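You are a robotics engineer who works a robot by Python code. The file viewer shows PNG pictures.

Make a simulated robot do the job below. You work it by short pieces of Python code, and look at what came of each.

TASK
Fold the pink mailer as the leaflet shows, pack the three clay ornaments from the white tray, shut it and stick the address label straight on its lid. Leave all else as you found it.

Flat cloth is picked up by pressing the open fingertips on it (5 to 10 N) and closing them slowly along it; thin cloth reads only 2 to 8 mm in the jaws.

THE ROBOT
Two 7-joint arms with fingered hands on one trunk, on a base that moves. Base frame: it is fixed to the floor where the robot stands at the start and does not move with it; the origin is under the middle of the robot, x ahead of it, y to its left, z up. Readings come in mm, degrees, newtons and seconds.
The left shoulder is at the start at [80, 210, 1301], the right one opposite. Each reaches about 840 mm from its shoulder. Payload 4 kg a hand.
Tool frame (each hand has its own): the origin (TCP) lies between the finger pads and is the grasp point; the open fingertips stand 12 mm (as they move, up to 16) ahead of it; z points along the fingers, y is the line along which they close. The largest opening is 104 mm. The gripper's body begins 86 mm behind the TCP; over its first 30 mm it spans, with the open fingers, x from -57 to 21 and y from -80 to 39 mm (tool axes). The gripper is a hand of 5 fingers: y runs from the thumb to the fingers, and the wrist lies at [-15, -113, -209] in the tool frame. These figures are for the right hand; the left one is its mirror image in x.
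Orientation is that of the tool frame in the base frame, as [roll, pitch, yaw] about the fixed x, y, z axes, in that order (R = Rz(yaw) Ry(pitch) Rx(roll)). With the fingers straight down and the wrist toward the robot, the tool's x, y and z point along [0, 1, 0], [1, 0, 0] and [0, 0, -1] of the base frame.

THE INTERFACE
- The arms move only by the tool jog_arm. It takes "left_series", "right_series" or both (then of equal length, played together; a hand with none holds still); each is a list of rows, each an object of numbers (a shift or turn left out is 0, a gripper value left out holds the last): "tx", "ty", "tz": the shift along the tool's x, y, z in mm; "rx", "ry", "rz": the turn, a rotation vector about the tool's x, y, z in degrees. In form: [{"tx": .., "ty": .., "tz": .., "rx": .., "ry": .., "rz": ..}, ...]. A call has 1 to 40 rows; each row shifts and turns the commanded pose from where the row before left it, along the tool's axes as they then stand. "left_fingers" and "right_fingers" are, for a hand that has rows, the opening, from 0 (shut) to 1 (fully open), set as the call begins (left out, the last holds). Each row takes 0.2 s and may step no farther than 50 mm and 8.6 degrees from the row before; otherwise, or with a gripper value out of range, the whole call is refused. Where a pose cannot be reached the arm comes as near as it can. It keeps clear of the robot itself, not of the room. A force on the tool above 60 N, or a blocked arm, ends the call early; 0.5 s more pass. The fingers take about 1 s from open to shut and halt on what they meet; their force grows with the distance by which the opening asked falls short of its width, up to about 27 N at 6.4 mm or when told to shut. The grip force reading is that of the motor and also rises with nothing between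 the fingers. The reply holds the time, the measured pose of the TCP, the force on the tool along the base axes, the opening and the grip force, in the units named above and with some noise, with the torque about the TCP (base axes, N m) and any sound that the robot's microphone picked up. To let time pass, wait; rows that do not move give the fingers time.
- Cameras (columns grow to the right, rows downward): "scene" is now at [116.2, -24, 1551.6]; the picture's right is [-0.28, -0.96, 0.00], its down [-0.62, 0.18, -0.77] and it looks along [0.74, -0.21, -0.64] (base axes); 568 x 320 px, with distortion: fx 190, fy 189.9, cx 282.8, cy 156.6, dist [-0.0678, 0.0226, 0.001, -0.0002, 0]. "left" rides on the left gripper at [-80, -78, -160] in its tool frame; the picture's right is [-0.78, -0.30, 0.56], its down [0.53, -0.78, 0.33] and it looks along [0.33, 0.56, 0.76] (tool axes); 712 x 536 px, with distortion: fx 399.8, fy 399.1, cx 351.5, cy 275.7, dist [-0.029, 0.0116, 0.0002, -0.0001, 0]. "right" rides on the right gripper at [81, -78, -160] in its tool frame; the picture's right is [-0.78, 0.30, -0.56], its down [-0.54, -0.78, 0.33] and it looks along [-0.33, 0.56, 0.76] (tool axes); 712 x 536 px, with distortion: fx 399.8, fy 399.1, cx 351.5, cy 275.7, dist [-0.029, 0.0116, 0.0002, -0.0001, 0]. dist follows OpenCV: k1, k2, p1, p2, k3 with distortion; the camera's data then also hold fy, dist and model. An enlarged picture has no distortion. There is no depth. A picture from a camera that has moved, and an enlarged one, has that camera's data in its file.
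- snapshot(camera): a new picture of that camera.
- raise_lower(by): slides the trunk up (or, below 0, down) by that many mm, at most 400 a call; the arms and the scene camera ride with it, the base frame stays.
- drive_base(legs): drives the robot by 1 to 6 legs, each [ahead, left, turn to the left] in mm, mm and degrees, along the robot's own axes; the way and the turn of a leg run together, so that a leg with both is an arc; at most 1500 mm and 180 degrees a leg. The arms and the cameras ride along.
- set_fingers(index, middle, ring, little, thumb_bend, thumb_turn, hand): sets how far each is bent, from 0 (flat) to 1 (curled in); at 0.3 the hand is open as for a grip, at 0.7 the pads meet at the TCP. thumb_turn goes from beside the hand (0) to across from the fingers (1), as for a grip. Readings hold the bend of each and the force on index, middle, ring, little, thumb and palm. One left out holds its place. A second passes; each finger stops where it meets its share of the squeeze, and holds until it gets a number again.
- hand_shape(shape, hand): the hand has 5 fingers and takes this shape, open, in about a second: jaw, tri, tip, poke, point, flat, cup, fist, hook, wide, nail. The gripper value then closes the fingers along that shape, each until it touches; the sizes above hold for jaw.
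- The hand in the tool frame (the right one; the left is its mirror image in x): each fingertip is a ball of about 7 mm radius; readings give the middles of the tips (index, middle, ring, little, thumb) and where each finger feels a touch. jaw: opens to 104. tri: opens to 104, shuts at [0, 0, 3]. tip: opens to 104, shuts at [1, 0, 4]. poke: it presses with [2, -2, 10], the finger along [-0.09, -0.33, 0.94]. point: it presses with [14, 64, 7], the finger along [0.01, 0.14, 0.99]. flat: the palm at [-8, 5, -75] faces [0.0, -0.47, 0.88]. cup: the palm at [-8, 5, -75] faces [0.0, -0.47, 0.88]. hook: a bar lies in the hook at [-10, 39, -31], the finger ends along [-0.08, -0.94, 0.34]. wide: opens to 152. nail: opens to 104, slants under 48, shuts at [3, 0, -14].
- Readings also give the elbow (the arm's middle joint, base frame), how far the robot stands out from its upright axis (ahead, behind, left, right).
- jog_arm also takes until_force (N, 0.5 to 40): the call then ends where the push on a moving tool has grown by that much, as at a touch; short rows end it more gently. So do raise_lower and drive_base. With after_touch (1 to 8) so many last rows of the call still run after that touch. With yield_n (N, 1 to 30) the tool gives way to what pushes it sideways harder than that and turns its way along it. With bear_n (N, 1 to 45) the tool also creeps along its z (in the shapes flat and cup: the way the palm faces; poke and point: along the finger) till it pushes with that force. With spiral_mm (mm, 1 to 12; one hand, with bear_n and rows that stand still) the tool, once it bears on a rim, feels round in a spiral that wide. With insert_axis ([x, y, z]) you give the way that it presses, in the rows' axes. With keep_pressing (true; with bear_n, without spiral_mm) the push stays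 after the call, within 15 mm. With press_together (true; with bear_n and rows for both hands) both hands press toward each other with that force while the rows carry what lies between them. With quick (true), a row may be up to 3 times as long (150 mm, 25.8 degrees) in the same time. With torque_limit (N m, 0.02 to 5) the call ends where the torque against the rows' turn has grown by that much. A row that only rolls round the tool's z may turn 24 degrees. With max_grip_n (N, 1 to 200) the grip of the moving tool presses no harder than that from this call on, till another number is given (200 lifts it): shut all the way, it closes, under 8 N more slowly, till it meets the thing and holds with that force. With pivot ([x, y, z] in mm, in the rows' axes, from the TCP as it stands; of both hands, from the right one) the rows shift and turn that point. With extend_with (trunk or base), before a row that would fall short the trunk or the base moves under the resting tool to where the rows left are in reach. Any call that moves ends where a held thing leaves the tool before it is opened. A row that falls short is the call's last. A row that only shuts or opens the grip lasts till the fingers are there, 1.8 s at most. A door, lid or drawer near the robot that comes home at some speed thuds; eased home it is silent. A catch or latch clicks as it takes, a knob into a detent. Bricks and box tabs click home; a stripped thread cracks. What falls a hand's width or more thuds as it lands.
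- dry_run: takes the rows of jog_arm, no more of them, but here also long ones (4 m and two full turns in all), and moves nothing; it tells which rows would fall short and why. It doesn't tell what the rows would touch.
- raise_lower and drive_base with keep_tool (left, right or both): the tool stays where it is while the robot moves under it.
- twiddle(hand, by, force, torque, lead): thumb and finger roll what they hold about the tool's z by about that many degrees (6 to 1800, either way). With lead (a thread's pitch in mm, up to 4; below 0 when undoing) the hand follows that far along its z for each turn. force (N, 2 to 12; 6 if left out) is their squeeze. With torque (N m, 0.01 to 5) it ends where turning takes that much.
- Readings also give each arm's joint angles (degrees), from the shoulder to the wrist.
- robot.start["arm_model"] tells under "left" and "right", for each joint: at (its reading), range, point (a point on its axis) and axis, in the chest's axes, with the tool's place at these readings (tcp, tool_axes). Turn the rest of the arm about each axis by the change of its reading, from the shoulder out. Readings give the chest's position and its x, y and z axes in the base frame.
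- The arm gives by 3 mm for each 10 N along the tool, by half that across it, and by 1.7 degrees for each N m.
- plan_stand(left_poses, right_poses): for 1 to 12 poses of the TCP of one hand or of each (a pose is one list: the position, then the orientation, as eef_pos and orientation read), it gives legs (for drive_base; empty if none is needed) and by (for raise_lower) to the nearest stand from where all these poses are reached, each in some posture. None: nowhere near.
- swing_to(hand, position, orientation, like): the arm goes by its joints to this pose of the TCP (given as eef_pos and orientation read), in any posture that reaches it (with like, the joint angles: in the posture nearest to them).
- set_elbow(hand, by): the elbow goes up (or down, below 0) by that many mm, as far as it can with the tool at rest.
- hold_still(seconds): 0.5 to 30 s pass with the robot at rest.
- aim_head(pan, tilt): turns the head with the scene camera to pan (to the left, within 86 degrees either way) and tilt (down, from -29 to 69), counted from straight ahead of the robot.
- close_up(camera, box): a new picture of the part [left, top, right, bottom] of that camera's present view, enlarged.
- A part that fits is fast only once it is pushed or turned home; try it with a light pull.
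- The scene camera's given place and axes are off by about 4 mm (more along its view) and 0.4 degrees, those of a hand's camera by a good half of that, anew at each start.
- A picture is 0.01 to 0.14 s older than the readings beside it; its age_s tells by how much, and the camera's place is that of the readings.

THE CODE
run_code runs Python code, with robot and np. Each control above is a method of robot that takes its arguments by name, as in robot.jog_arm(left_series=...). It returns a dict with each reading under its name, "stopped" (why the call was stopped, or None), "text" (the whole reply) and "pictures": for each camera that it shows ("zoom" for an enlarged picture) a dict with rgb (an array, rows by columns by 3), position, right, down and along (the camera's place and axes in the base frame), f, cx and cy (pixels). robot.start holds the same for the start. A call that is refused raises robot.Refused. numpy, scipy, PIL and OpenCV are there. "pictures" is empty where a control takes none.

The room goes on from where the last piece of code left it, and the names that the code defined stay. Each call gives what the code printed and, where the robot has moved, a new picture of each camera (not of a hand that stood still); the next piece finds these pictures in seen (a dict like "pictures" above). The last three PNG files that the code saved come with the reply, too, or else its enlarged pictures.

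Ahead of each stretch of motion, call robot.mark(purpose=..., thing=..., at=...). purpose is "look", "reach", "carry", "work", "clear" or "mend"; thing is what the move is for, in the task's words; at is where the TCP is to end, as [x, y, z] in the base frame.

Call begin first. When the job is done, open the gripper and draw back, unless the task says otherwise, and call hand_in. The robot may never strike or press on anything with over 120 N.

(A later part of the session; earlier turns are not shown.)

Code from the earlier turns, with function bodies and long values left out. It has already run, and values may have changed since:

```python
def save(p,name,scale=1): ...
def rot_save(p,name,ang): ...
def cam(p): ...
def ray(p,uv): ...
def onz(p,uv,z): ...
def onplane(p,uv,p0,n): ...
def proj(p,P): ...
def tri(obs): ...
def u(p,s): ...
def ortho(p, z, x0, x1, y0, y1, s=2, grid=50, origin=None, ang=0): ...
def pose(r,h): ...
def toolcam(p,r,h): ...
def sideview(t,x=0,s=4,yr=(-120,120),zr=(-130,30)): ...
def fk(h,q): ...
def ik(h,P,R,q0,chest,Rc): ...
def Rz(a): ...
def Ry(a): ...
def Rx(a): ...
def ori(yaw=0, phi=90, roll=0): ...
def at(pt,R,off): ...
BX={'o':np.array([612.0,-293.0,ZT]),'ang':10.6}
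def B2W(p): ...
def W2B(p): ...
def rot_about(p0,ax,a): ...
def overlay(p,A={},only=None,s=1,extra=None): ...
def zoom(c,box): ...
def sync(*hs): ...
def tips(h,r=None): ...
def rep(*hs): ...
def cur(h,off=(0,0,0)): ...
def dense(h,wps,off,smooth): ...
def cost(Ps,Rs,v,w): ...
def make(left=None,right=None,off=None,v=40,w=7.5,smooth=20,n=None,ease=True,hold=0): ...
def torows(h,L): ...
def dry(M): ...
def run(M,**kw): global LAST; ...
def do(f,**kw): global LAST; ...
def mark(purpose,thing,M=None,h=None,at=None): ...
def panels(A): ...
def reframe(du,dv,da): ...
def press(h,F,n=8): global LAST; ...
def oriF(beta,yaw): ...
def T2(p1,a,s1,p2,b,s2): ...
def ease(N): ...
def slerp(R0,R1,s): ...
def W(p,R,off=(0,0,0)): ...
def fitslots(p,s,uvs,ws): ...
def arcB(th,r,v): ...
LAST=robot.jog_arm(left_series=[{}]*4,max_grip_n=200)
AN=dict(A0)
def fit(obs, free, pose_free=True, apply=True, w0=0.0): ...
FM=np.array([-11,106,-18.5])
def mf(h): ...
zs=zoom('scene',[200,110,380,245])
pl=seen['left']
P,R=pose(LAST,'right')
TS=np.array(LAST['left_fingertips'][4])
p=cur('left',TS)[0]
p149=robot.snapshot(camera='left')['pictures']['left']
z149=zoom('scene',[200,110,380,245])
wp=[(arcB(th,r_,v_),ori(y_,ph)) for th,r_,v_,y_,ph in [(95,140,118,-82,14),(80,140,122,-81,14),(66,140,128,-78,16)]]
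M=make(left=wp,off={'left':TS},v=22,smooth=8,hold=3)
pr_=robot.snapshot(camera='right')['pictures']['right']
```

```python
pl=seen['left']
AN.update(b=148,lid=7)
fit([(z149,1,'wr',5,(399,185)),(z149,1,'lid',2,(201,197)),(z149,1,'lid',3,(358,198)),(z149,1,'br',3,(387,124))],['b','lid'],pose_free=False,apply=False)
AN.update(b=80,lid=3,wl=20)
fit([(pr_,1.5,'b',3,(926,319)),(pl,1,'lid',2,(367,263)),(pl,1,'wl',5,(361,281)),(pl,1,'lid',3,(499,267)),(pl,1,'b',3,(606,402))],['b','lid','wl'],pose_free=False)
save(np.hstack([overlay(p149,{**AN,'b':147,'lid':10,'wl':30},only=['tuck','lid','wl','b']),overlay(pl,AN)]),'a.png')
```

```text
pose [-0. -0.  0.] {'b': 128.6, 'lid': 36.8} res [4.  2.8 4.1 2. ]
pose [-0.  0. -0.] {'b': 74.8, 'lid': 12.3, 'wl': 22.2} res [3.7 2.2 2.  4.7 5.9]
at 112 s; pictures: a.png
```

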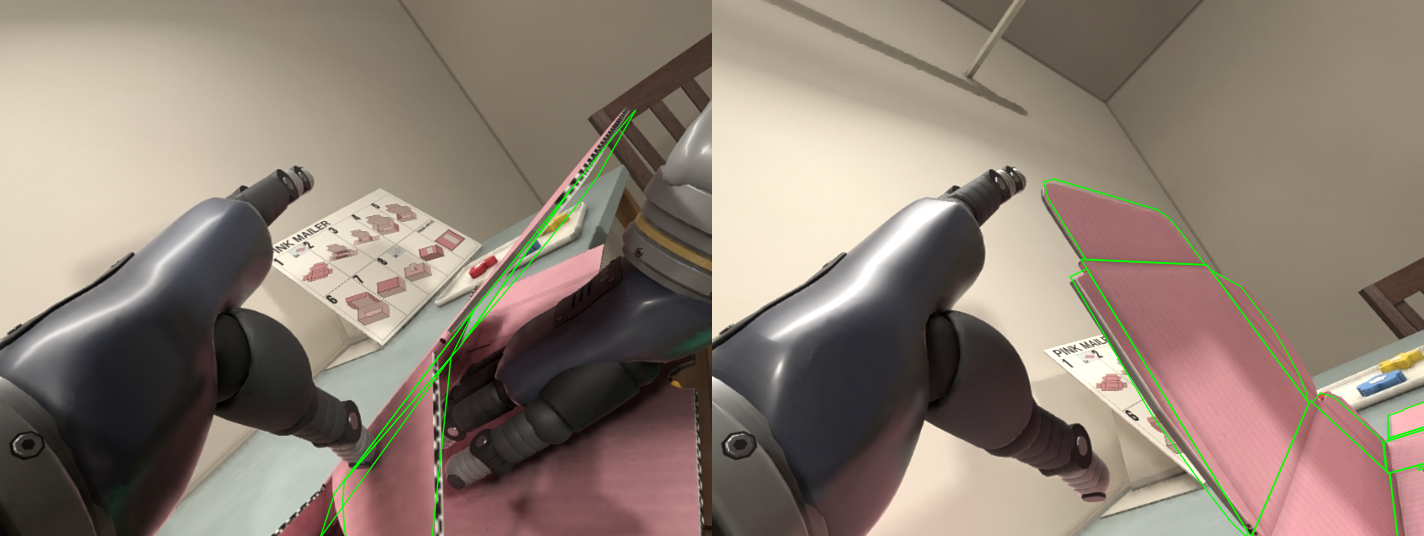

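```python
AN.update(b=77,lid=9)
p,R=cur('left');pr,Rr=cur('right',FM);print(p,pr)
sync('left')
# bookkeeping: right is pressing, its commanded pose is kept
M=make(left=[((112,198,165),ori(-76,22))],right=[(pr+[0,0,22],Rr),((-5,10,30),ori(10,72))],off={'right':FM},v=28,ease=False,smooth=8);dry(M)
robot.mark(purpose='reach',thing='pink mailer base',at=B2W([5,25,26]).round().tolist());run(M)
LH=ori(-75,65);RF=ori(52,74)
FR=np.array([-22,101,-21.])
M=make(left=[((20,205,140),ori(-70,45)),((-8,150,105),ori(-70,60)),((5,40,55),LH),((5,25,26),LH)],right=[((-110,-20,30),ori(35,73)),((-158,-40,22),RF),((-160,-42,-14),RF)],off={'right':FR},v=32,smooth=18);dry(M)
```

```text
[114.9 116.3 169.6] [ 22.8  21.7 -12. ]
DRY {'left': 3, 'right': 3} every row is in reach
left fingertips at the last pose, as now bent (base frame): [[594.0, -128.0, 1084.0], [617.0, -126.0, 1090.0], [634.0, -111.0, 1084.0], [645.0, -84.0, 1071.0], [600.0, -87.0, 937.0]]
right fingertips at the last pose, as now bent (base frame): [[496.0, -297.0, 856.0], [514.0, -315.0, 854.0], [513.0, -339.0, 856.0], [498.0, -367.0, 863.0], [444.0, -285.0, 865.0]]
t 114.0 stopped None ["left joints allow a turn about the tool's z of: [20.0, -260.0]", "right joints allow a turn about the tool's z of: [80.0, -100.0]"]
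  left tcp [111.6 195.9 164.8] err [-0.4 -2.1 -0.2] 0.4 F [-0.1  0.4  0. ] w 137.4 ff [0.0, 0.0, 0.1, 0.1, 0.0, 0.0] q [17, 41, 19, 44, 91, -108, -92]
    idx [104.6 179.  260.5] mid [127.3 176.6 266.7] thumb [117.7 217.3 113.4]
  right tcp [-102.     4.4  -20.3] err [-1.4  0.1  0.1] 0.4 F [-0.5  0.1  0.1] w 0.0 ff [0.0, 0.0, 0.0, 0.1, 0.0, 0.1] q [-52, -19, -5, 111, -48, -58, 61]
    idx [-22.2  31.2  33.2] mid [-5.7 11.1 30.8] thumb [-71.2  51.6  41.5]
DRY {'left': 12, 'right': 12} every row is in reach
left fingertips at the last pose, as now bent (base frame): [[543.0, -372.0, 909.0], [567.0, -372.0, 908.0], [584.0, -355.0, 908.0], [593.0, -324.0, 913.0], [511.0, -249.0, 825.0]]
right fingertips at the last pose, as now bent (base frame): [[338.0, -382.0, 812.0], [363.0, -381.0, 809.0], [378.0, -402.0, 811.0], [387.0, -433.0, 819.0], [291.0, -407.0, 822.0]]
at 114 s; pictures: scene, right, left
```

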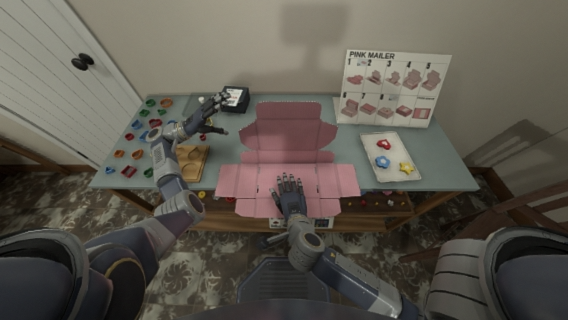

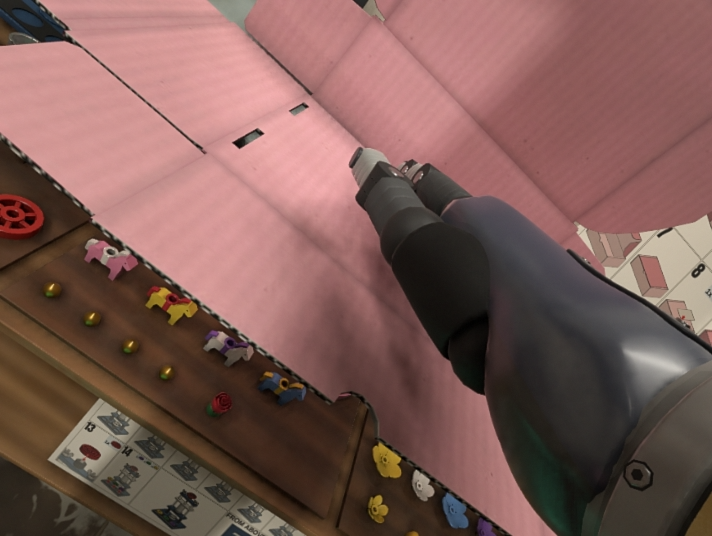

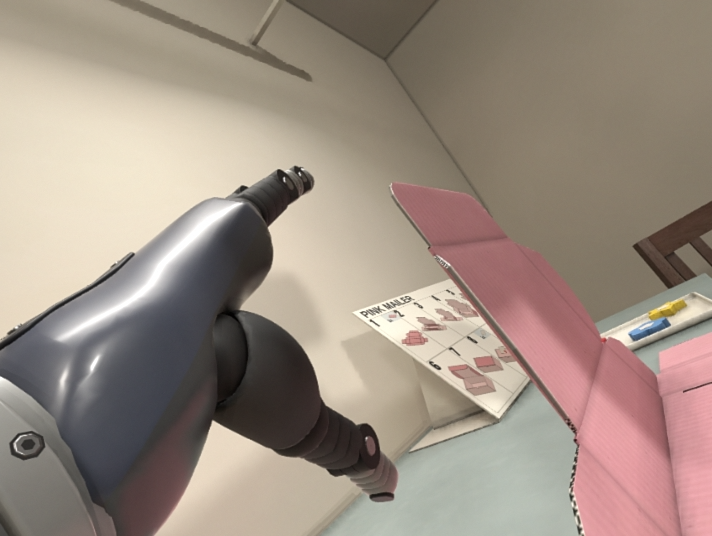

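```python
run(M,left_fingers=0.0)
p,R=cur('left')
M=make(left=[((5,25,2),LH)],v=3,ease=False);mark('work','pink mailer base',M);run(M,until_force=20)
```

```text
t 116.9 stopped None ["left joints allow a turn about the tool's z of: [150.0, -160.0]", "right joints allow a turn about the tool's z of: [80.0, -170.0]"]
  left tcp [ 3.5 24.9 32.8] err [-1.5 -0.1  6.8] 1.1 F [-1.1  2.  16.5] w 52.4 ff [0.1, 0.0, 0.0, 0.1, 15.9, 0.0] q [-2, 12, -1, 90, 58, -81, -71]
    idx [ 0.9 13.2 34. ] mid [18.1 10.4 36.3] thumb [-10.3  74.2   8.2]
  right tcp [-235.3 -101.7  -60. ] err [-1.8 -1.3  2. ] 0.5 F [-0.9  1.2  1.3] w 0.0 ff [0.0, 0.0, 1.6, 0.1, 0.0, 0.0] q [-65, -62, 12, 115, -42, -1, 55]
    idx [-193.3  -27.2   -8.7] mid [-167.2  -32.4  -12.1] thumb [-243.2  -44.8    0.8]
t 119.5 stopped None ["left joints allow a turn about the tool's z of: [140.0, -170.0]"]
  left tcp [ 4.3 25.5 10.9] err [-0.7  0.5  8.9] 0.5 F [-3.2  6.1 17.2] w 0.2 ff [0.1, 0.0, 0.1, 0.0, 19.9, 0.0] q [-2, 11, 0, 86, 60, -79, -76]
    idx [ 1.1 16.4  8.9] mid [16.3 22.6  8.5] thumb [ 3.6 27.7  8.9]
at 120 s; pictures: scene, right, left
```

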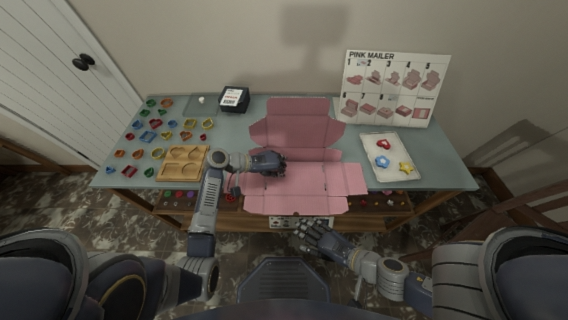

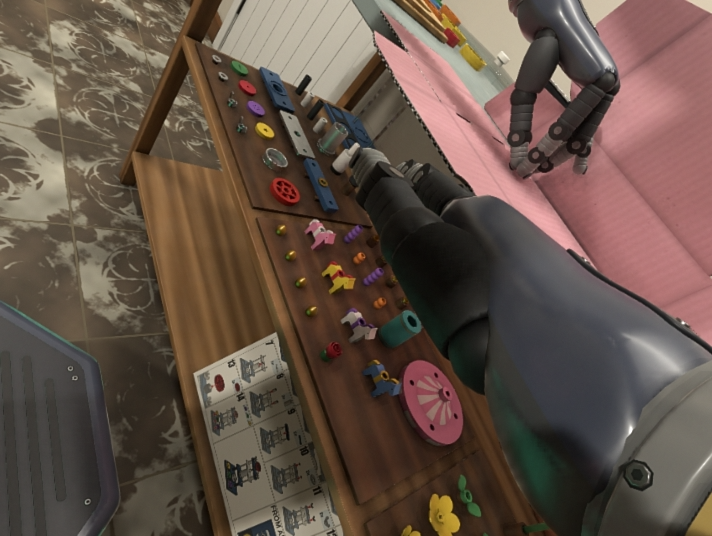

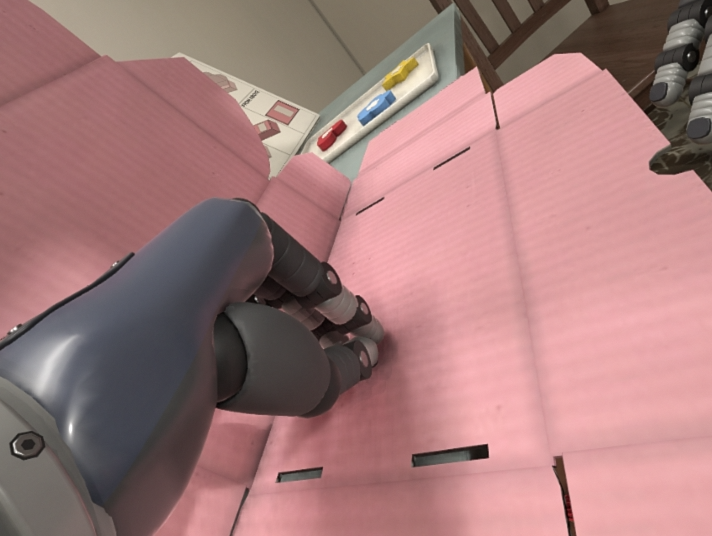

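```python
pl=seen['left'];pr_=seen['right'];zs=zoom('scene',[210,90,390,235]);save(zs,'b.png',2)
fit([(pl,1,'slotl-1',2,(489,457)),(pl,1,'slotl-1',3,(487,445)),(pl,1,'slotl-1',1,(412,466)),(pl,1,'slotl1',2,(276,482)),(pl,1,'slotr-1',2,(469,148)),(pl,1,'f',3,(606,69)),(pl,1,'lid',3,(106,56))],['b','f'])
save(np.hstack([overlay(pl,AN),overlay(pr_,AN)]),'a.png');rep();print(tips('right'))
```

```text
pose [ -1.6 -28.9  -0.6] {'b': 72.2, 'f': -1.3} res [0.3 0.6 0.2 0.3 0.7 0.  1.2]
t 119.5 stopped None ["left joints allow a turn about the tool's z of: [140.0, -170.0]"]
  left tcp [ 5.3 54.4 10.9] err [-0.7  0.4  8.9] 0.5 F [-3.3  6.1 17.2] w 0.2 ff [0.1, 0.0, 0.1, 0.0, 19.9, 0.0] q [-2, 11, 0, 86, 60, -79, -76]
    idx [ 2.2 45.3  8.9] mid [17.3 51.7  8.5] thumb [ 4.5 56.7  8.9]
  right tcp [-233.1  -75.   -60.1] err [-2.  -0.9  1.9] 0.4 F [-0.6 -0.  -0.5] w 0.0 ff [0.0, 0.0, 0.1, 0.0, 0.1, 0.0] q [-66, -62, 12, 115, -42, -1, 55]
    idx [-191.9    0.3   -9.3] mid [-165.7   -4.7  -12.7] thumb [-241.5  -17.8    0.4]
[[-191.9    0.3   -9.3]
 [-165.7   -4.7  -12.7]
 [-154.2  -25.3   -9.8]
 [-151.8  -58.6   -4.2]
 [-241.5  -17.8    0.4]]
at 120 s; pictures: b.png, a.png
```

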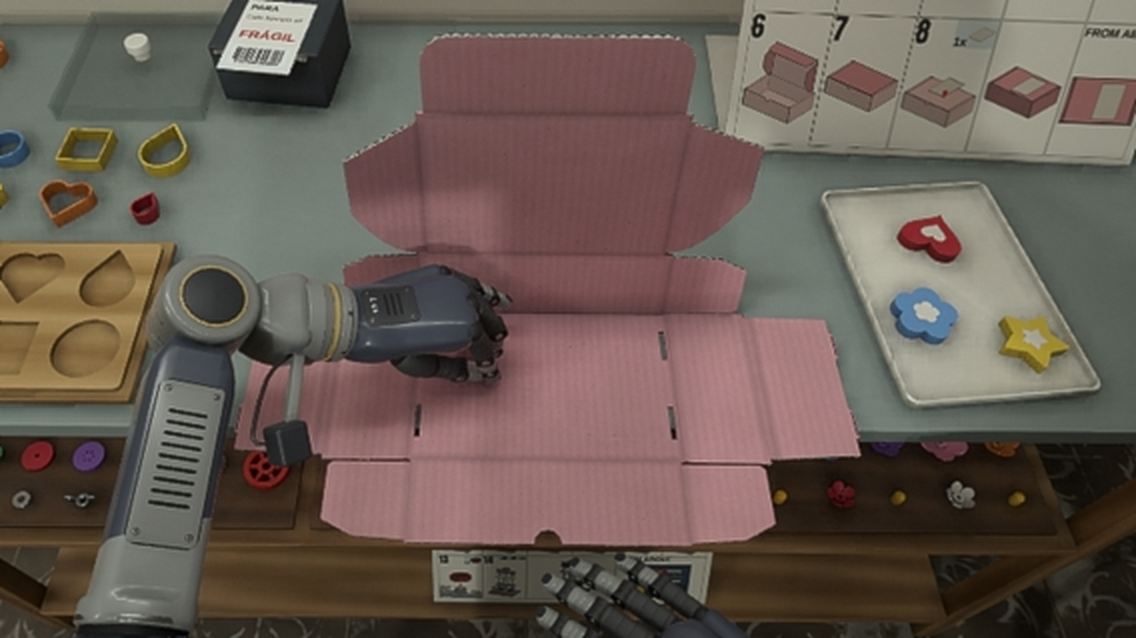

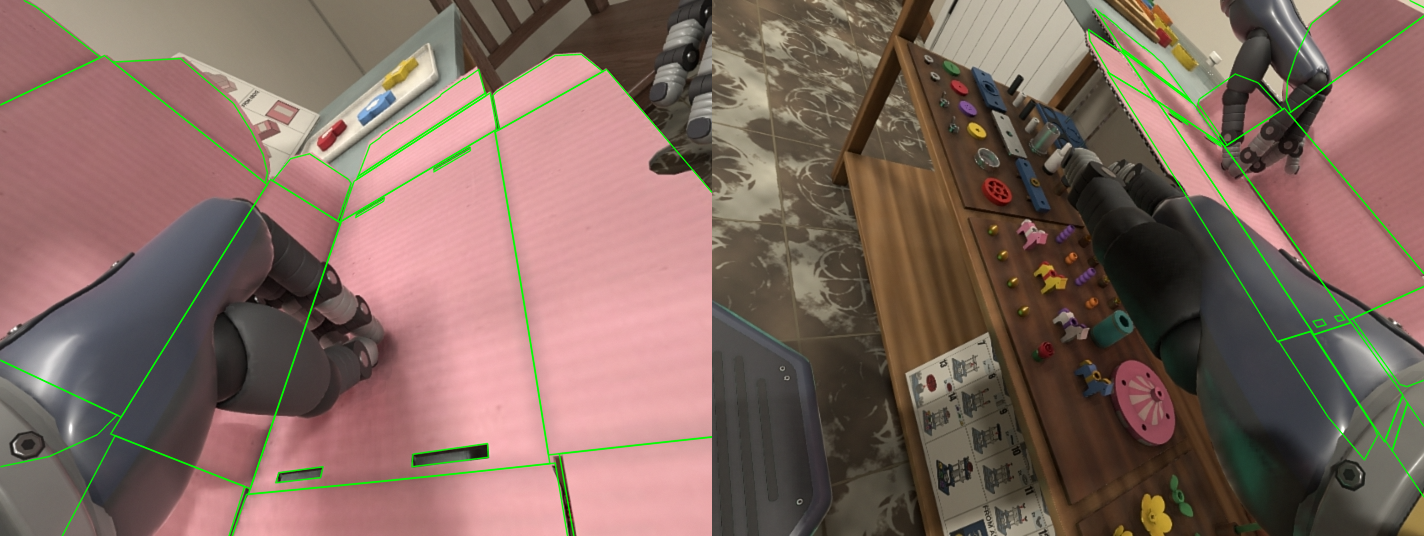

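```python
RG=np.array(LAST['right_fingertips'][2]);p,R=cur('left');pr,Rr=cur('right',RG);print(p,pr)
def arcF(th,r,v): return np.array([-71-r*np.cos(np.radians(th)),v,1.5+r*np.sin(np.radians(th))])
LH=ori(-92,65)
M=make(left=[(p+[0,1.5,-1],LH)],right=[((-152,-18,-17),RF),((-124,0,-16),RF)],off={'right':RG},v=12,w=5,smooth=5);dry(M);mark('reach','pink mailer front wall',M,'right');run(M)
wp=[(arcF(th,53,v_),ori(y_,ph)) for th,v_,y_,ph in [(0,4,52,74),(20,8,51,74),(40,12,48,74),(60,15,44,75),(80,16,39,76),(100,16,34,78),(117,16,31,81),(131,16,30,84)]]
M=make(right=wp,off={'right':RG},v=11,smooth=4,hold=3);dry(M)
```

```text
[ 6. 54.  2.] [-151.8  -24.6  -12.1]
DRY {'left': 5, 'right': 5} every row is in reach
left fingertips at the last pose, as now bent (base frame): [[517.0, -306.0, 823.0], [533.0, -302.0, 822.0], [549.0, -296.0, 826.0], [569.0, -325.0, 853.0], [521.0, -295.0, 823.0]]
right fingertips at the last pose, as now bent (base frame): [[362.0, -353.0, 808.0], [387.0, -354.0, 805.0], [402.0, -372.0, 808.0], [409.0, -405.0, 813.0], [315.0, -378.0, 818.0]]
t 121.2 stopped None ["left joints allow a turn about the tool's z of: [110.0, -180.0]", "right joints allow a turn about the tool's z of: [100.0, -30.0]"]
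  left tcp [ 7.2 54.1  9.1] err [ 1.2 -1.4  8.1] 0.7 F [ 1.1  0.9 15.4] w 0.2 ff [0.0, 23.3, 0.0, 0.1, 0.1, 0.0] q [0, 22, -2, 72, 63, -93, -87]
    idx [ 0.  48.7  5.8] mid [18.2 50.1  7.4] thumb [ 7.5 51.1  9.3]
  right tcp [-206.5  -50.8  -66.3] err [-2.6 -2.3 -0.4] 0.3 F [-2.6 -0.3 -3.2] w 0.0 ff [0.0, 0.0, 0.0, 3.8, 0.0, 0.0] q [-76, -56, 14, 113, -37, -10, 56]
    idx [-164.1   23.6  -15.3] mid [-138.    18.3  -18.8] thumb [-214.     6.2   -5.6]
DRY {'right': 17} every row is in reach
right fingertips at the last pose, as now bent (base frame): [[456.0, -309.0, 866.0], [479.0, -320.0, 861.0], [486.0, -343.0, 865.0], [481.0, -374.0, 874.0], [405.0, -313.0, 884.0]]
at 121 s; pictures: scene, right, left
```

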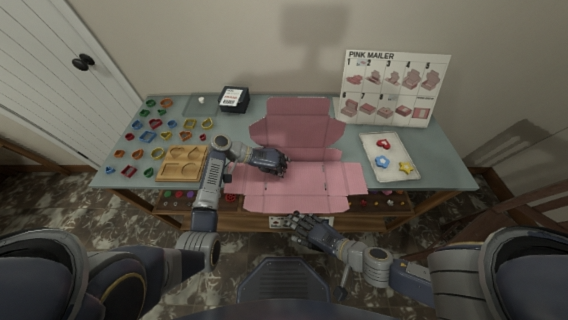

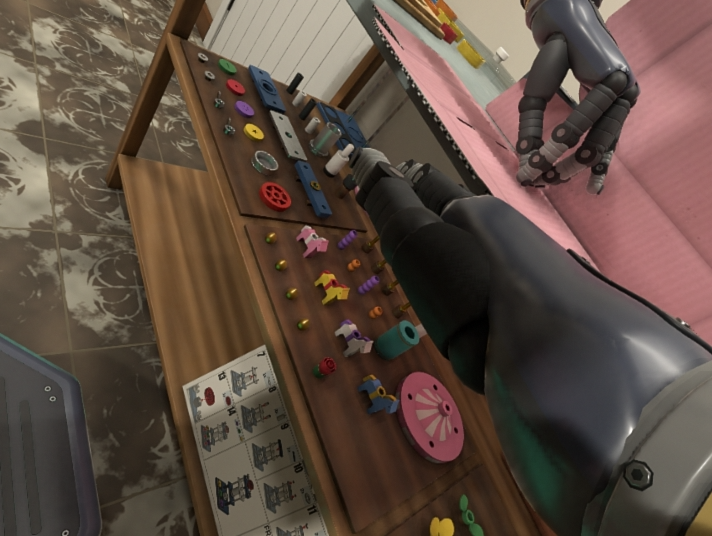

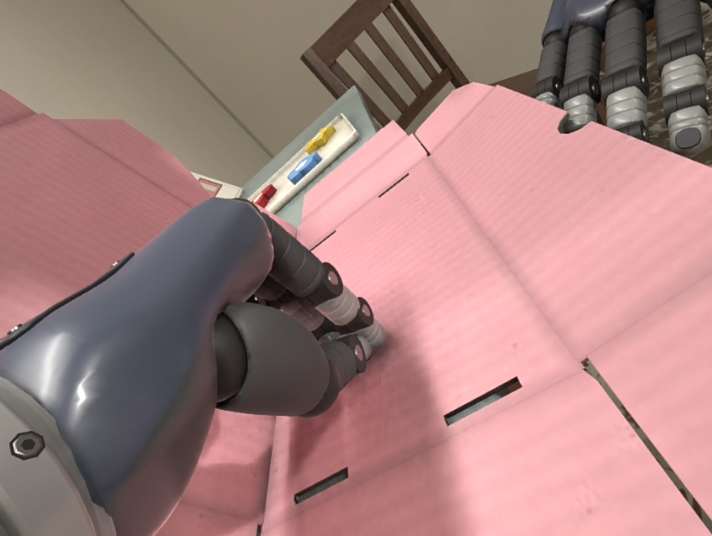

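```python
pl=seen['left']
fit([(pl,1,'slotl-1',2,(521,387)),(pl,1,'slotl-1',3,(517,377)),(pl,1,'slotl-1',1,(447,425)),(pl,1,'slotl1',2,(296,504)),(pl,1,'slotr-1',2,(409,173)),(pl,1,'f',3,(497,85)),(pl,1,'lid',3,(38,113))],['b','f'])
M=make(right=wp,off={'right':RG},v=11,smooth=4,hold=4);mark('work','pink mailer front wall',M);run(M);rep('left');print(mf('right'),LAST.get('right_touch'))
pl=robot.snapshot(camera='left')['pictures']['left'];save(pl,'a.png',1.5)
```

```text
pose [0.5 0.6 0.3] {'b': 71.9, 'f': 9.1} res [0.5 0.5 0.3 1.2 0.7 0.7 0.5]
t 125.3 stopped None ["right joints allow a turn about the tool's z of: [80.0, -70.0]"]
  right tcp [-136.2   -2.9    8.9] err [-1.4 -0.1  1.4] 1.0 F [-1.4  0.6  1.7] w 0.0 ff [0.0, 1.0, 1.5, 0.0, 0.1, 0.1] q [-89, -34, 32, 126, -10, -60, 40]
    idx [-63.2  54.1  45.7] mid [-42.7  40.8  43.2] thumb [-114.1   57.4   62.4]
t 125.3 stopped None ["right joints allow a turn about the tool's z of: [80.0, -70.0]"]
  left tcp [ 7.2 53.7  9.1] err [ 1.4 -1.1  8.1] 0.7 F [ 0.5  0.3 15.2] w 0.2 ff [0.0, 23.7, 0.0, 0.1, 0.0, 0.0] q [0, 22, -2, 72, 63, -93, -87]
    idx [ 0.  48.4  5.8] mid [17.8 48.9  6.9] thumb [ 7.5 50.7  9.3]
[-2.3 -0.1  2. ] [None, [-14.7, 114.3, -19.0], [-36.7, 104.6, -22.6], None, None]
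at 125 s; pictures: scene, right, a.png
```

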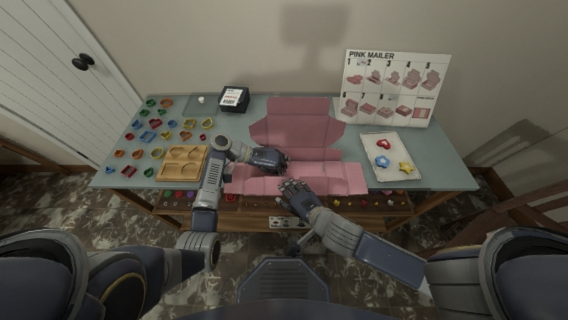

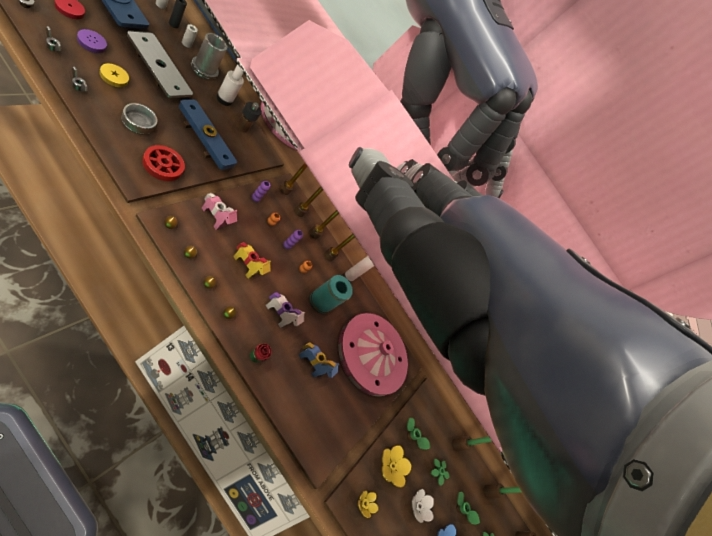

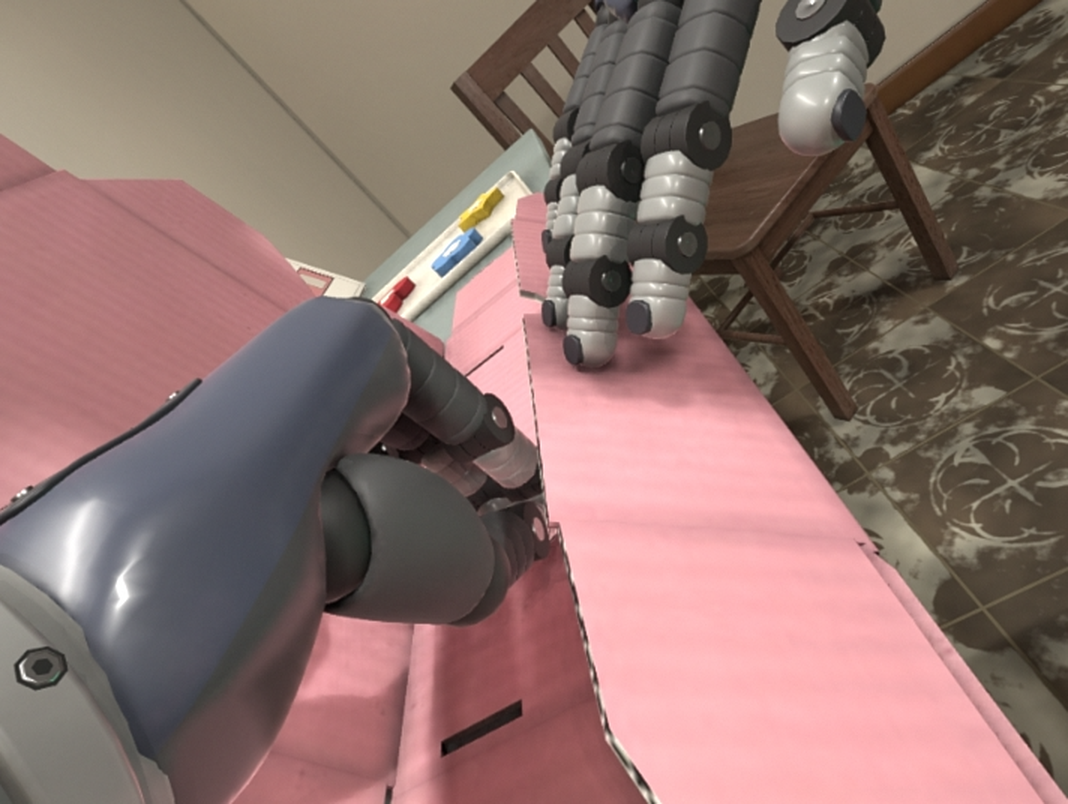

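```python
AN.update(f=135);pr_=seen['right']
fit([(pl,1.5,'f',2,(553,523)),(pl,1.5,'fl',4,(608,733)),(pr_,1,'fl',3,(308,22)),(pl,1.5,'lid',3,(57,170))],['f','b'],pose_free=False)
M=make(right=[(arcF(139,52,16),ori(30,85))],off={'right':RG},v=2.5,ease=False,hold=3);run(M,until_force=3);print(LAST.get('right_mean force'),LAST.get('right_touch'))
pl=robot.snapshot(camera='left')['pictures']['left'];save(pl,'a.png',1.5)
```

```text
pose [-0. -0.  0.] {'f': 133.0, 'b': 71.9} res [2.4 1.2 1.6 0.8]
t 126.6 stopped stopped in row 4 (right hand): the force on the tool changed by as much as was asked; the commanded pose now lies on the row's line, as far along as the tool got ["right joints allow a turn about the tool's z of: [80.0, -70.0]", "stopped in row 4 (right hand): the force on the tool changed by as much as was asked; the commanded pose now lies on the row's line, as far along as the tool got"]
  right tcp [-131.7   -4.     8.2] err [0. 0. 0.] 0.0 F [-1.4  0.4  1.7] w 0.0 ff [0.0, 1.6, 1.0, 0.0, 0.1, 0.0] q [-89, -34, 33, 126, -9, -61, 39]
    idx [-58.8  53.7  44.3] mid [-37.7  38.6  40.5] thumb [-109.7   56.9   61. ]
None [None, [-15.0, 113.0, -17.6], [-36.8, 102.2, -21.7], None, None]
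at 127 s; pictures: scene, right, a.png
```

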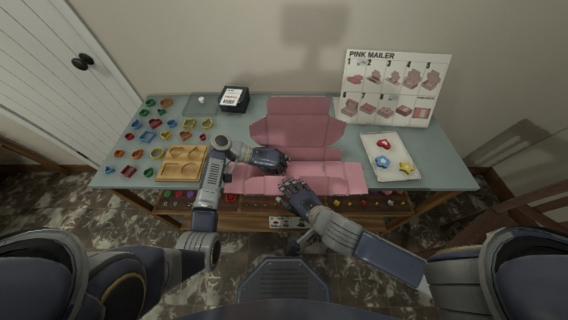

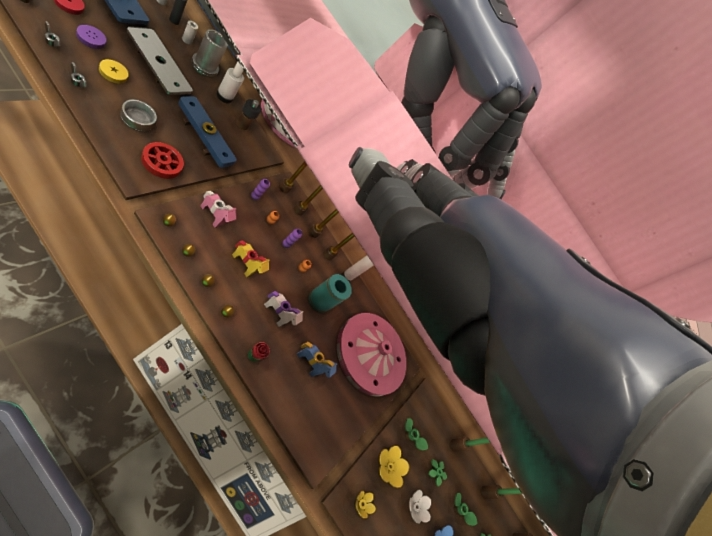

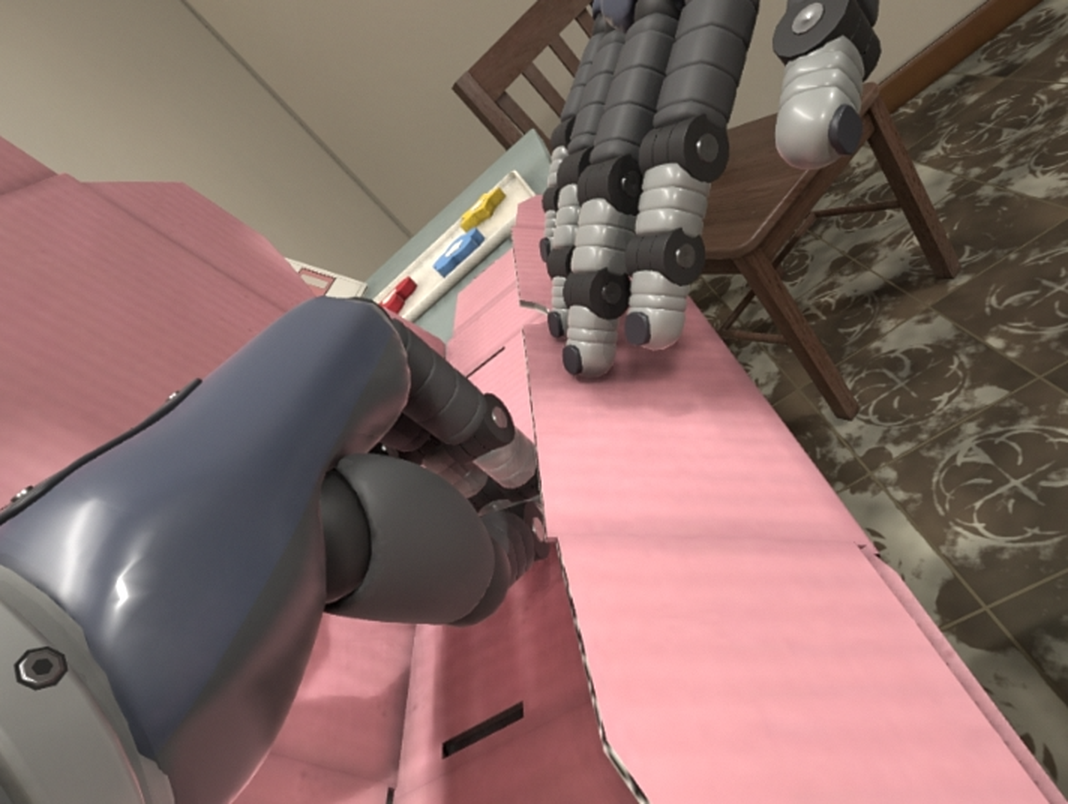

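```python
for k in range(3):
    do('hold_still',seconds=1.5);print(LAST['t'],mf('right'),LAST['right_finger forces'])
M=make(right=[(arcF(110,56,12),ori(33,82)),((-85,5,75),ori(36,80)),((-108,-5,92),ori(38,80))],off={'right':RG},v=20,smooth=6);dry(M);mark('clear','pink mailer front wall',M);run(M)
pl=robot.snapshot(camera='left')['pictures']['left'];save(pl,'a.png',1.5)
```

```text
128.1 [-1.4  0.1  2.5] [0.0, 2.8, 0.0, 0.0, 0.1, 0.1]
129.6 [-1.5 -0.1  2.6] [0.0, 2.8, 0.1, 0.0, 0.0, 0.1]
131.1 [-1.7 -0.   2.4] [0.0, 2.8, 0.1, 0.0, 0.0, 0.0]
DRY {'right': 6} every row is in reach
right fingertips at the last pose, as now bent (base frame): [[385.0, -344.0, 915.0], [409.0, -352.0, 910.0], [419.0, -373.0, 914.0], [419.0, -406.0, 923.0], [334.0, -356.0, 930.0]]
t 132.8 stopped None ["right joints allow a turn about the tool's z of: [80.0, -20.0]"]
  right tcp [-201.9  -35.5   50.9] err [-0.9  0.2 -0.6] 0.4 F [-1.1 -0.4  0.2] w 0.0 ff [0.1, 0.0, 0.0, 0.1, 0.0, 0.0] q [-81, -54, 17, 141, -18, -50, 46]
    idx [-138.5   29.5   92.1] mid [-115.4   17.5   87.4] thumb [-189.9   25.4  106.9]
at 133 s; pictures: scene, right, a.png
```

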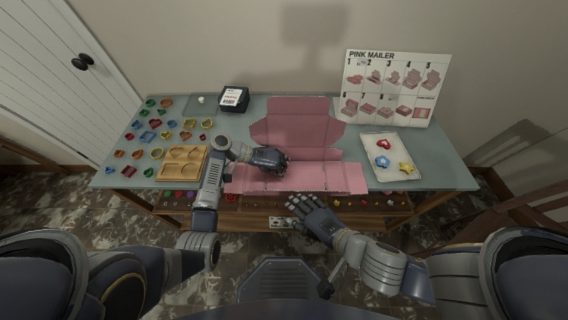

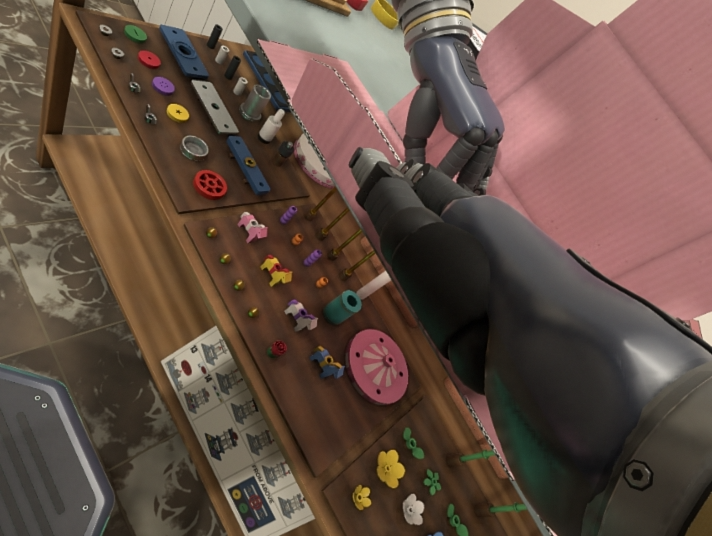

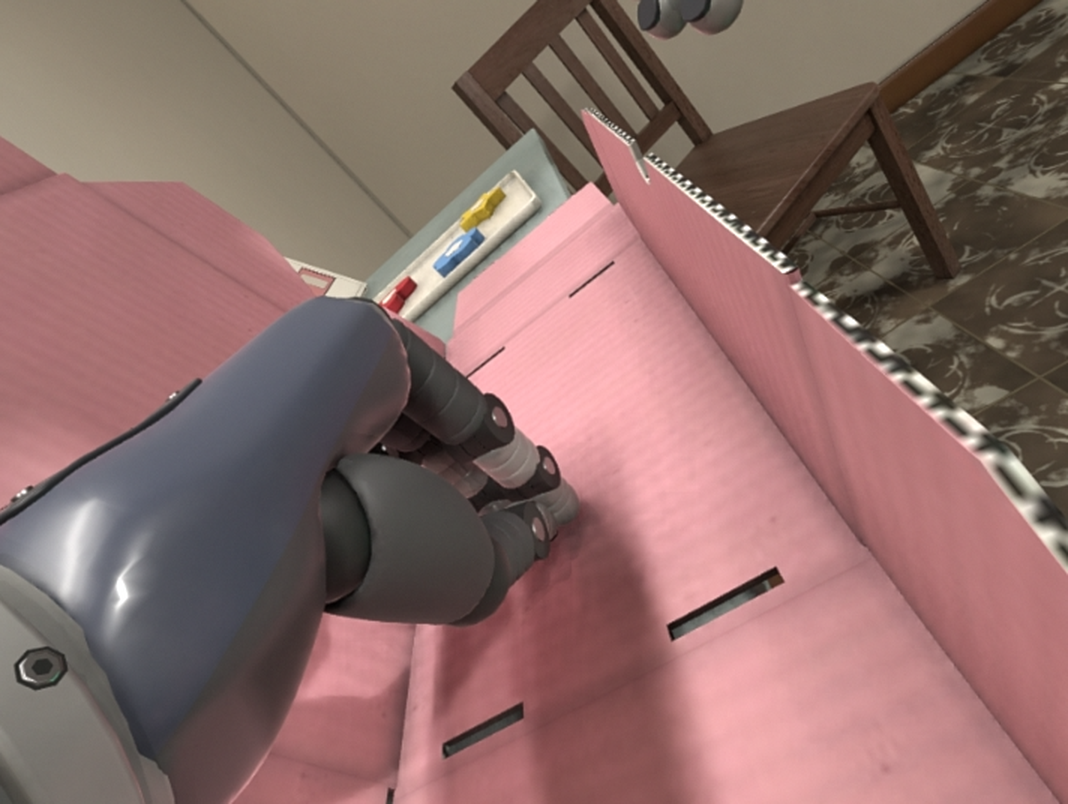

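```python
AN.update(f=80);pr_=seen['right']
fit([(pl,1.5,'f',2,(788,283)),(pl,1.5,'fl',4,(980,457)),(pr_,1,'fl',3,(309,61)),(pl,1.5,'lid',3,(57,173))],['f','b'],pose_free=False)
save(np.hstack([overlay(pl,AN),overlay(pr_,AN)]),'a.png')
```

```text
pose [ 0. -0.  0.] {'f': 80.2, 'b': 71.5} res [2.6 0.8 5.8 1.2]
at 133 s; pictures: a.png
```

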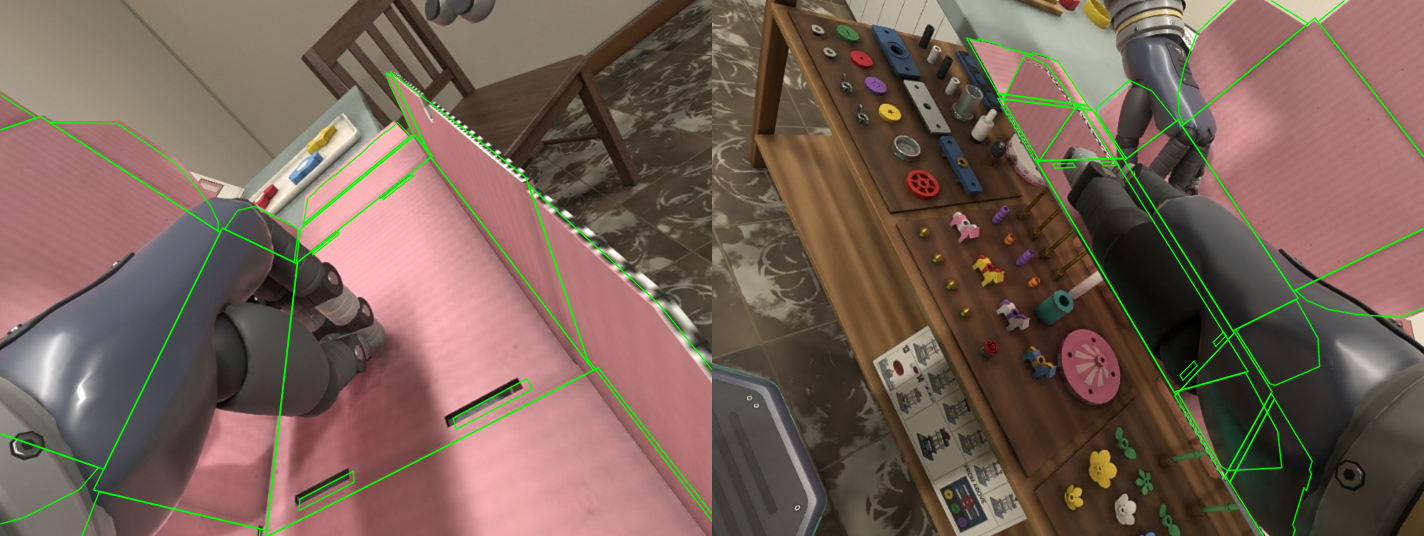

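```python
print(W2B(pl['position']),pl['along'])
for k in range(3):
    q=robot.snapshot(camera='left')['pictures']['left'];print(W2B(q['position']),np.round(np.degrees(q['along']),2).tolist(),proj(q,B2W(panels(AN)['slotl-1'][2])))
rep('left');print(LAST['robot x, y, heading'],LAST['chest position'])
```

```text
[-68.3 193.7 120. ] [ 0.4 -0.8 -0.4]
[-68.3 193.7 120. ] [25.49, -44.54, -25.48] [[532.  388.8]]
[-68.3 193.7 120. ] [25.49, -44.54, -25.48] [[532.  388.8]]
[-68.3 193.7 120. ] [25.49, -44.54, -25.48] [[532.  388.8]]
t 132.8 stopped None ["right joints allow a turn about the tool's z of: [80.0, -20.0]"]
  left tcp [ 7.9 51.9 10.1] err [ 2.1 -2.9  9.1] 0.9 F [-0.  -0.8  3.5] w 0.2 ff [0.0, 0.0, 0.0, 0.0, 0.0, 0.0] q [0, 22, -2, 72, 63, -93, -87]
    idx [ 0.7 47.3  8.3] mid [19.4 48.6  8.2] thumb [ 8.2 48.9 10.3]
[85.3, -387.8, 10.3] [84.7, -389.1, 1214.8]
at 133 s; pictures: none, as the robot has not moved
```

```python
fit([(pl,1.5,'slotl-1',2,(783,581)),(pl,1.5,'slotl-1',3,(776,567)),(pl,1.5,'slotl-1',1,(671,640)),(pl,1.5,'slotl1',2,(444,758)),(pl,1.5,'slotr-1',2,(613,262)),(pl,1.5,'f',2,(788,283)),(pl,1.5,'fl',4,(980,457)),(pl,1.5,'lid',3,(57,173))],['f','b'])
sync()
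robot.mark(purpose='reach',thing='pink mailer front ear',at=B2W([-100,-160,42]).round().tolist())
do('hand_shape',shape='jaw',hand='right')
IX=np.array([5,5,4.]);p,R=cur('left')
M=make(left=[(p+[0,0,-6],R)],right=[((-150,-110,55),ori(25,66)),((-112,-148,42),ori(12,60))],off={'right':IX},v=28,hold=1);dry(M);run(M,right_fingers=0.03);print(LAST['right_fingertips'])
wpE=[((u_,v_,w_),ori(y_,60)) for u_,v_,w_,y_ in [(-85,-149,40,12),(-62,-149,38,28),(-45,-140,37,52),(-33,-124,37,76),(-31,-106,38,92),(-38,-88,40,95),(-50,-75,42,95),(-60,-69,43,95)]]
M=make(right=wpE,off={'right':IX},v=12,smooth=5,hold=2);dry(M)
```

```text
pose [ 2.5 -1.7 -0.1] {'f': 78.4, 'b': 71.9} res [0.6 0.3 0.7 1.2 0.6 2.7 0.6 1.5]
DRY {'left': 8, 'right': 8} every row is in reach
left fingertips at the last pose, as now bent (base frame): [[519.0, -303.0, 824.0], [536.0, -298.0, 824.0], [552.0, -296.0, 827.0], [571.0, -322.0, 854.0], [526.0, -298.0, 826.0]]
right fingertips at the last pose, as now bent (base frame): [[486.0, -498.0, 895.0], [494.0, -513.0, 893.0], [497.0, -529.0, 896.0], [492.0, -549.0, 912.0], [392.0, -536.0, 835.0]]
t 136.6 stopped None ["left joints allow a turn about the tool's z of: [110.0, -180.0]", "right joints allow a turn about the tool's z of: [40.0, -20.0]"]
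  left tcp [ 5.3 53.3  9.7] err [-0.  -0.2  5.6] 0.2 F [-1.5  0.  11.1] w 0.2 ff [0.0, 21.1, 0.0, 0.0, 0.0, 0.1] q [0, 22, -2, 72, 64, -93, -88]
    idx [-1.8 46.9  6.8] mid [16.8 50.1  7.8] thumb [ 5.6 50.3  9.9]
  right tcp [-116.2 -153.2   43.5] err [0.9 1.  0.5] 0.2 F [ 0.9  0.7 -0.3] w 57.3 ff [0.0, 0.1, 0.1, 0.0, 0.0, 0.1] q [-32, -57, 16, 127, -40, -8, 56]
    idx [ -99.5 -143.3   49.4] mid [ -97.5 -160.9   48.2] thumb [-162.2 -163.3   12.6]
[[6.2, 18.9, 4.1], [-11.4, 16.8, 4.3], [-26.2, 17.4, 1.0], [-43.6, 11.4, -10.8], [-0.2, -56.2, 3.2]]
DRY {'right': 21} every row is in reach
right fingertips at the last pose, as now bent (base frame): [[477.0, -423.0, 869.0], [494.0, -420.0, 869.0], [510.0, -417.0, 873.0], [527.0, -420.0, 883.0], [498.0, -480.0, 836.0]]
at 137 s; pictures: scene, right
```

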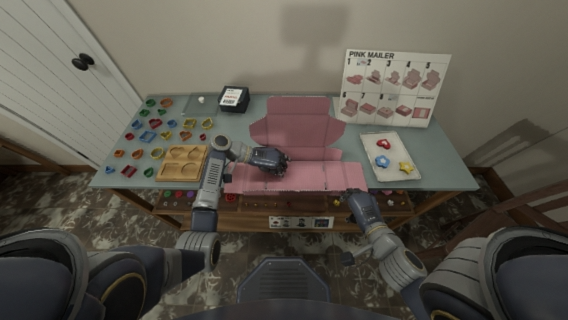

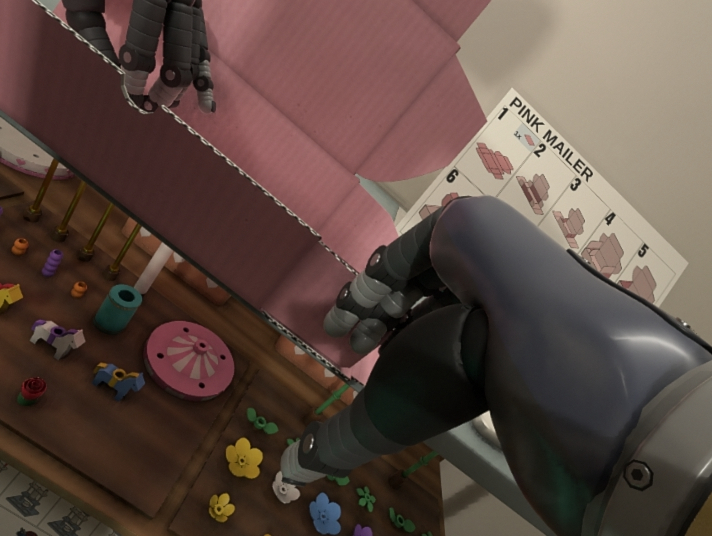

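```python
for k in range(3):
    LAST=robot.jog_arm(right_series=[{}]*3,right_fingers=0.03);print(LAST['right_fingertips'])
    if LAST['right_fingertips'][4][1]>-12: break
if LAST['right_fingertips'][4][1]>-14:
    mark('work','pink mailer front ear',M);run(M);print(LAST.get('right_touch'))
    pl=robot.snapshot(camera='left')['pictures']['left'];zl=zoom('left',[300,30,560,230]);save(zl,'a.png',1.3)
    zs=zoom('scene',[260,130,380,220]);save(zs,'b.png',1.6)
```

```text
[[6.2, 8.4, 4.3], [-11.4, 8.8, 3.8], [-27.6, 8.7, 0.0], [-43.6, 11.4, -10.8], [0.3, -10.5, 2.9]]
t 147.1 stopped None ["right joints allow a turn about the tool's z of: [160.0, -120.0]"]
  right tcp [-55.6 -74.2  43.7] err [-1.1  0.7 -0.3] 0.2 F [-3.4 -0.3  1.2] w 1.7 ff [0.0, 0.0, 0.0, 3.0, 0.0, 0.0] q [17, 15, 1, 85, 69, -114, -89]
    idx [-62.6 -65.4  44.2] mid [-45.1 -63.7  44.8] thumb [-55.2 -81.8  35.9]
[None, None, None, [-50.9, 18.6, -11.7], None]
at 147 s; pictures: scene, right, a.png, b.png
```

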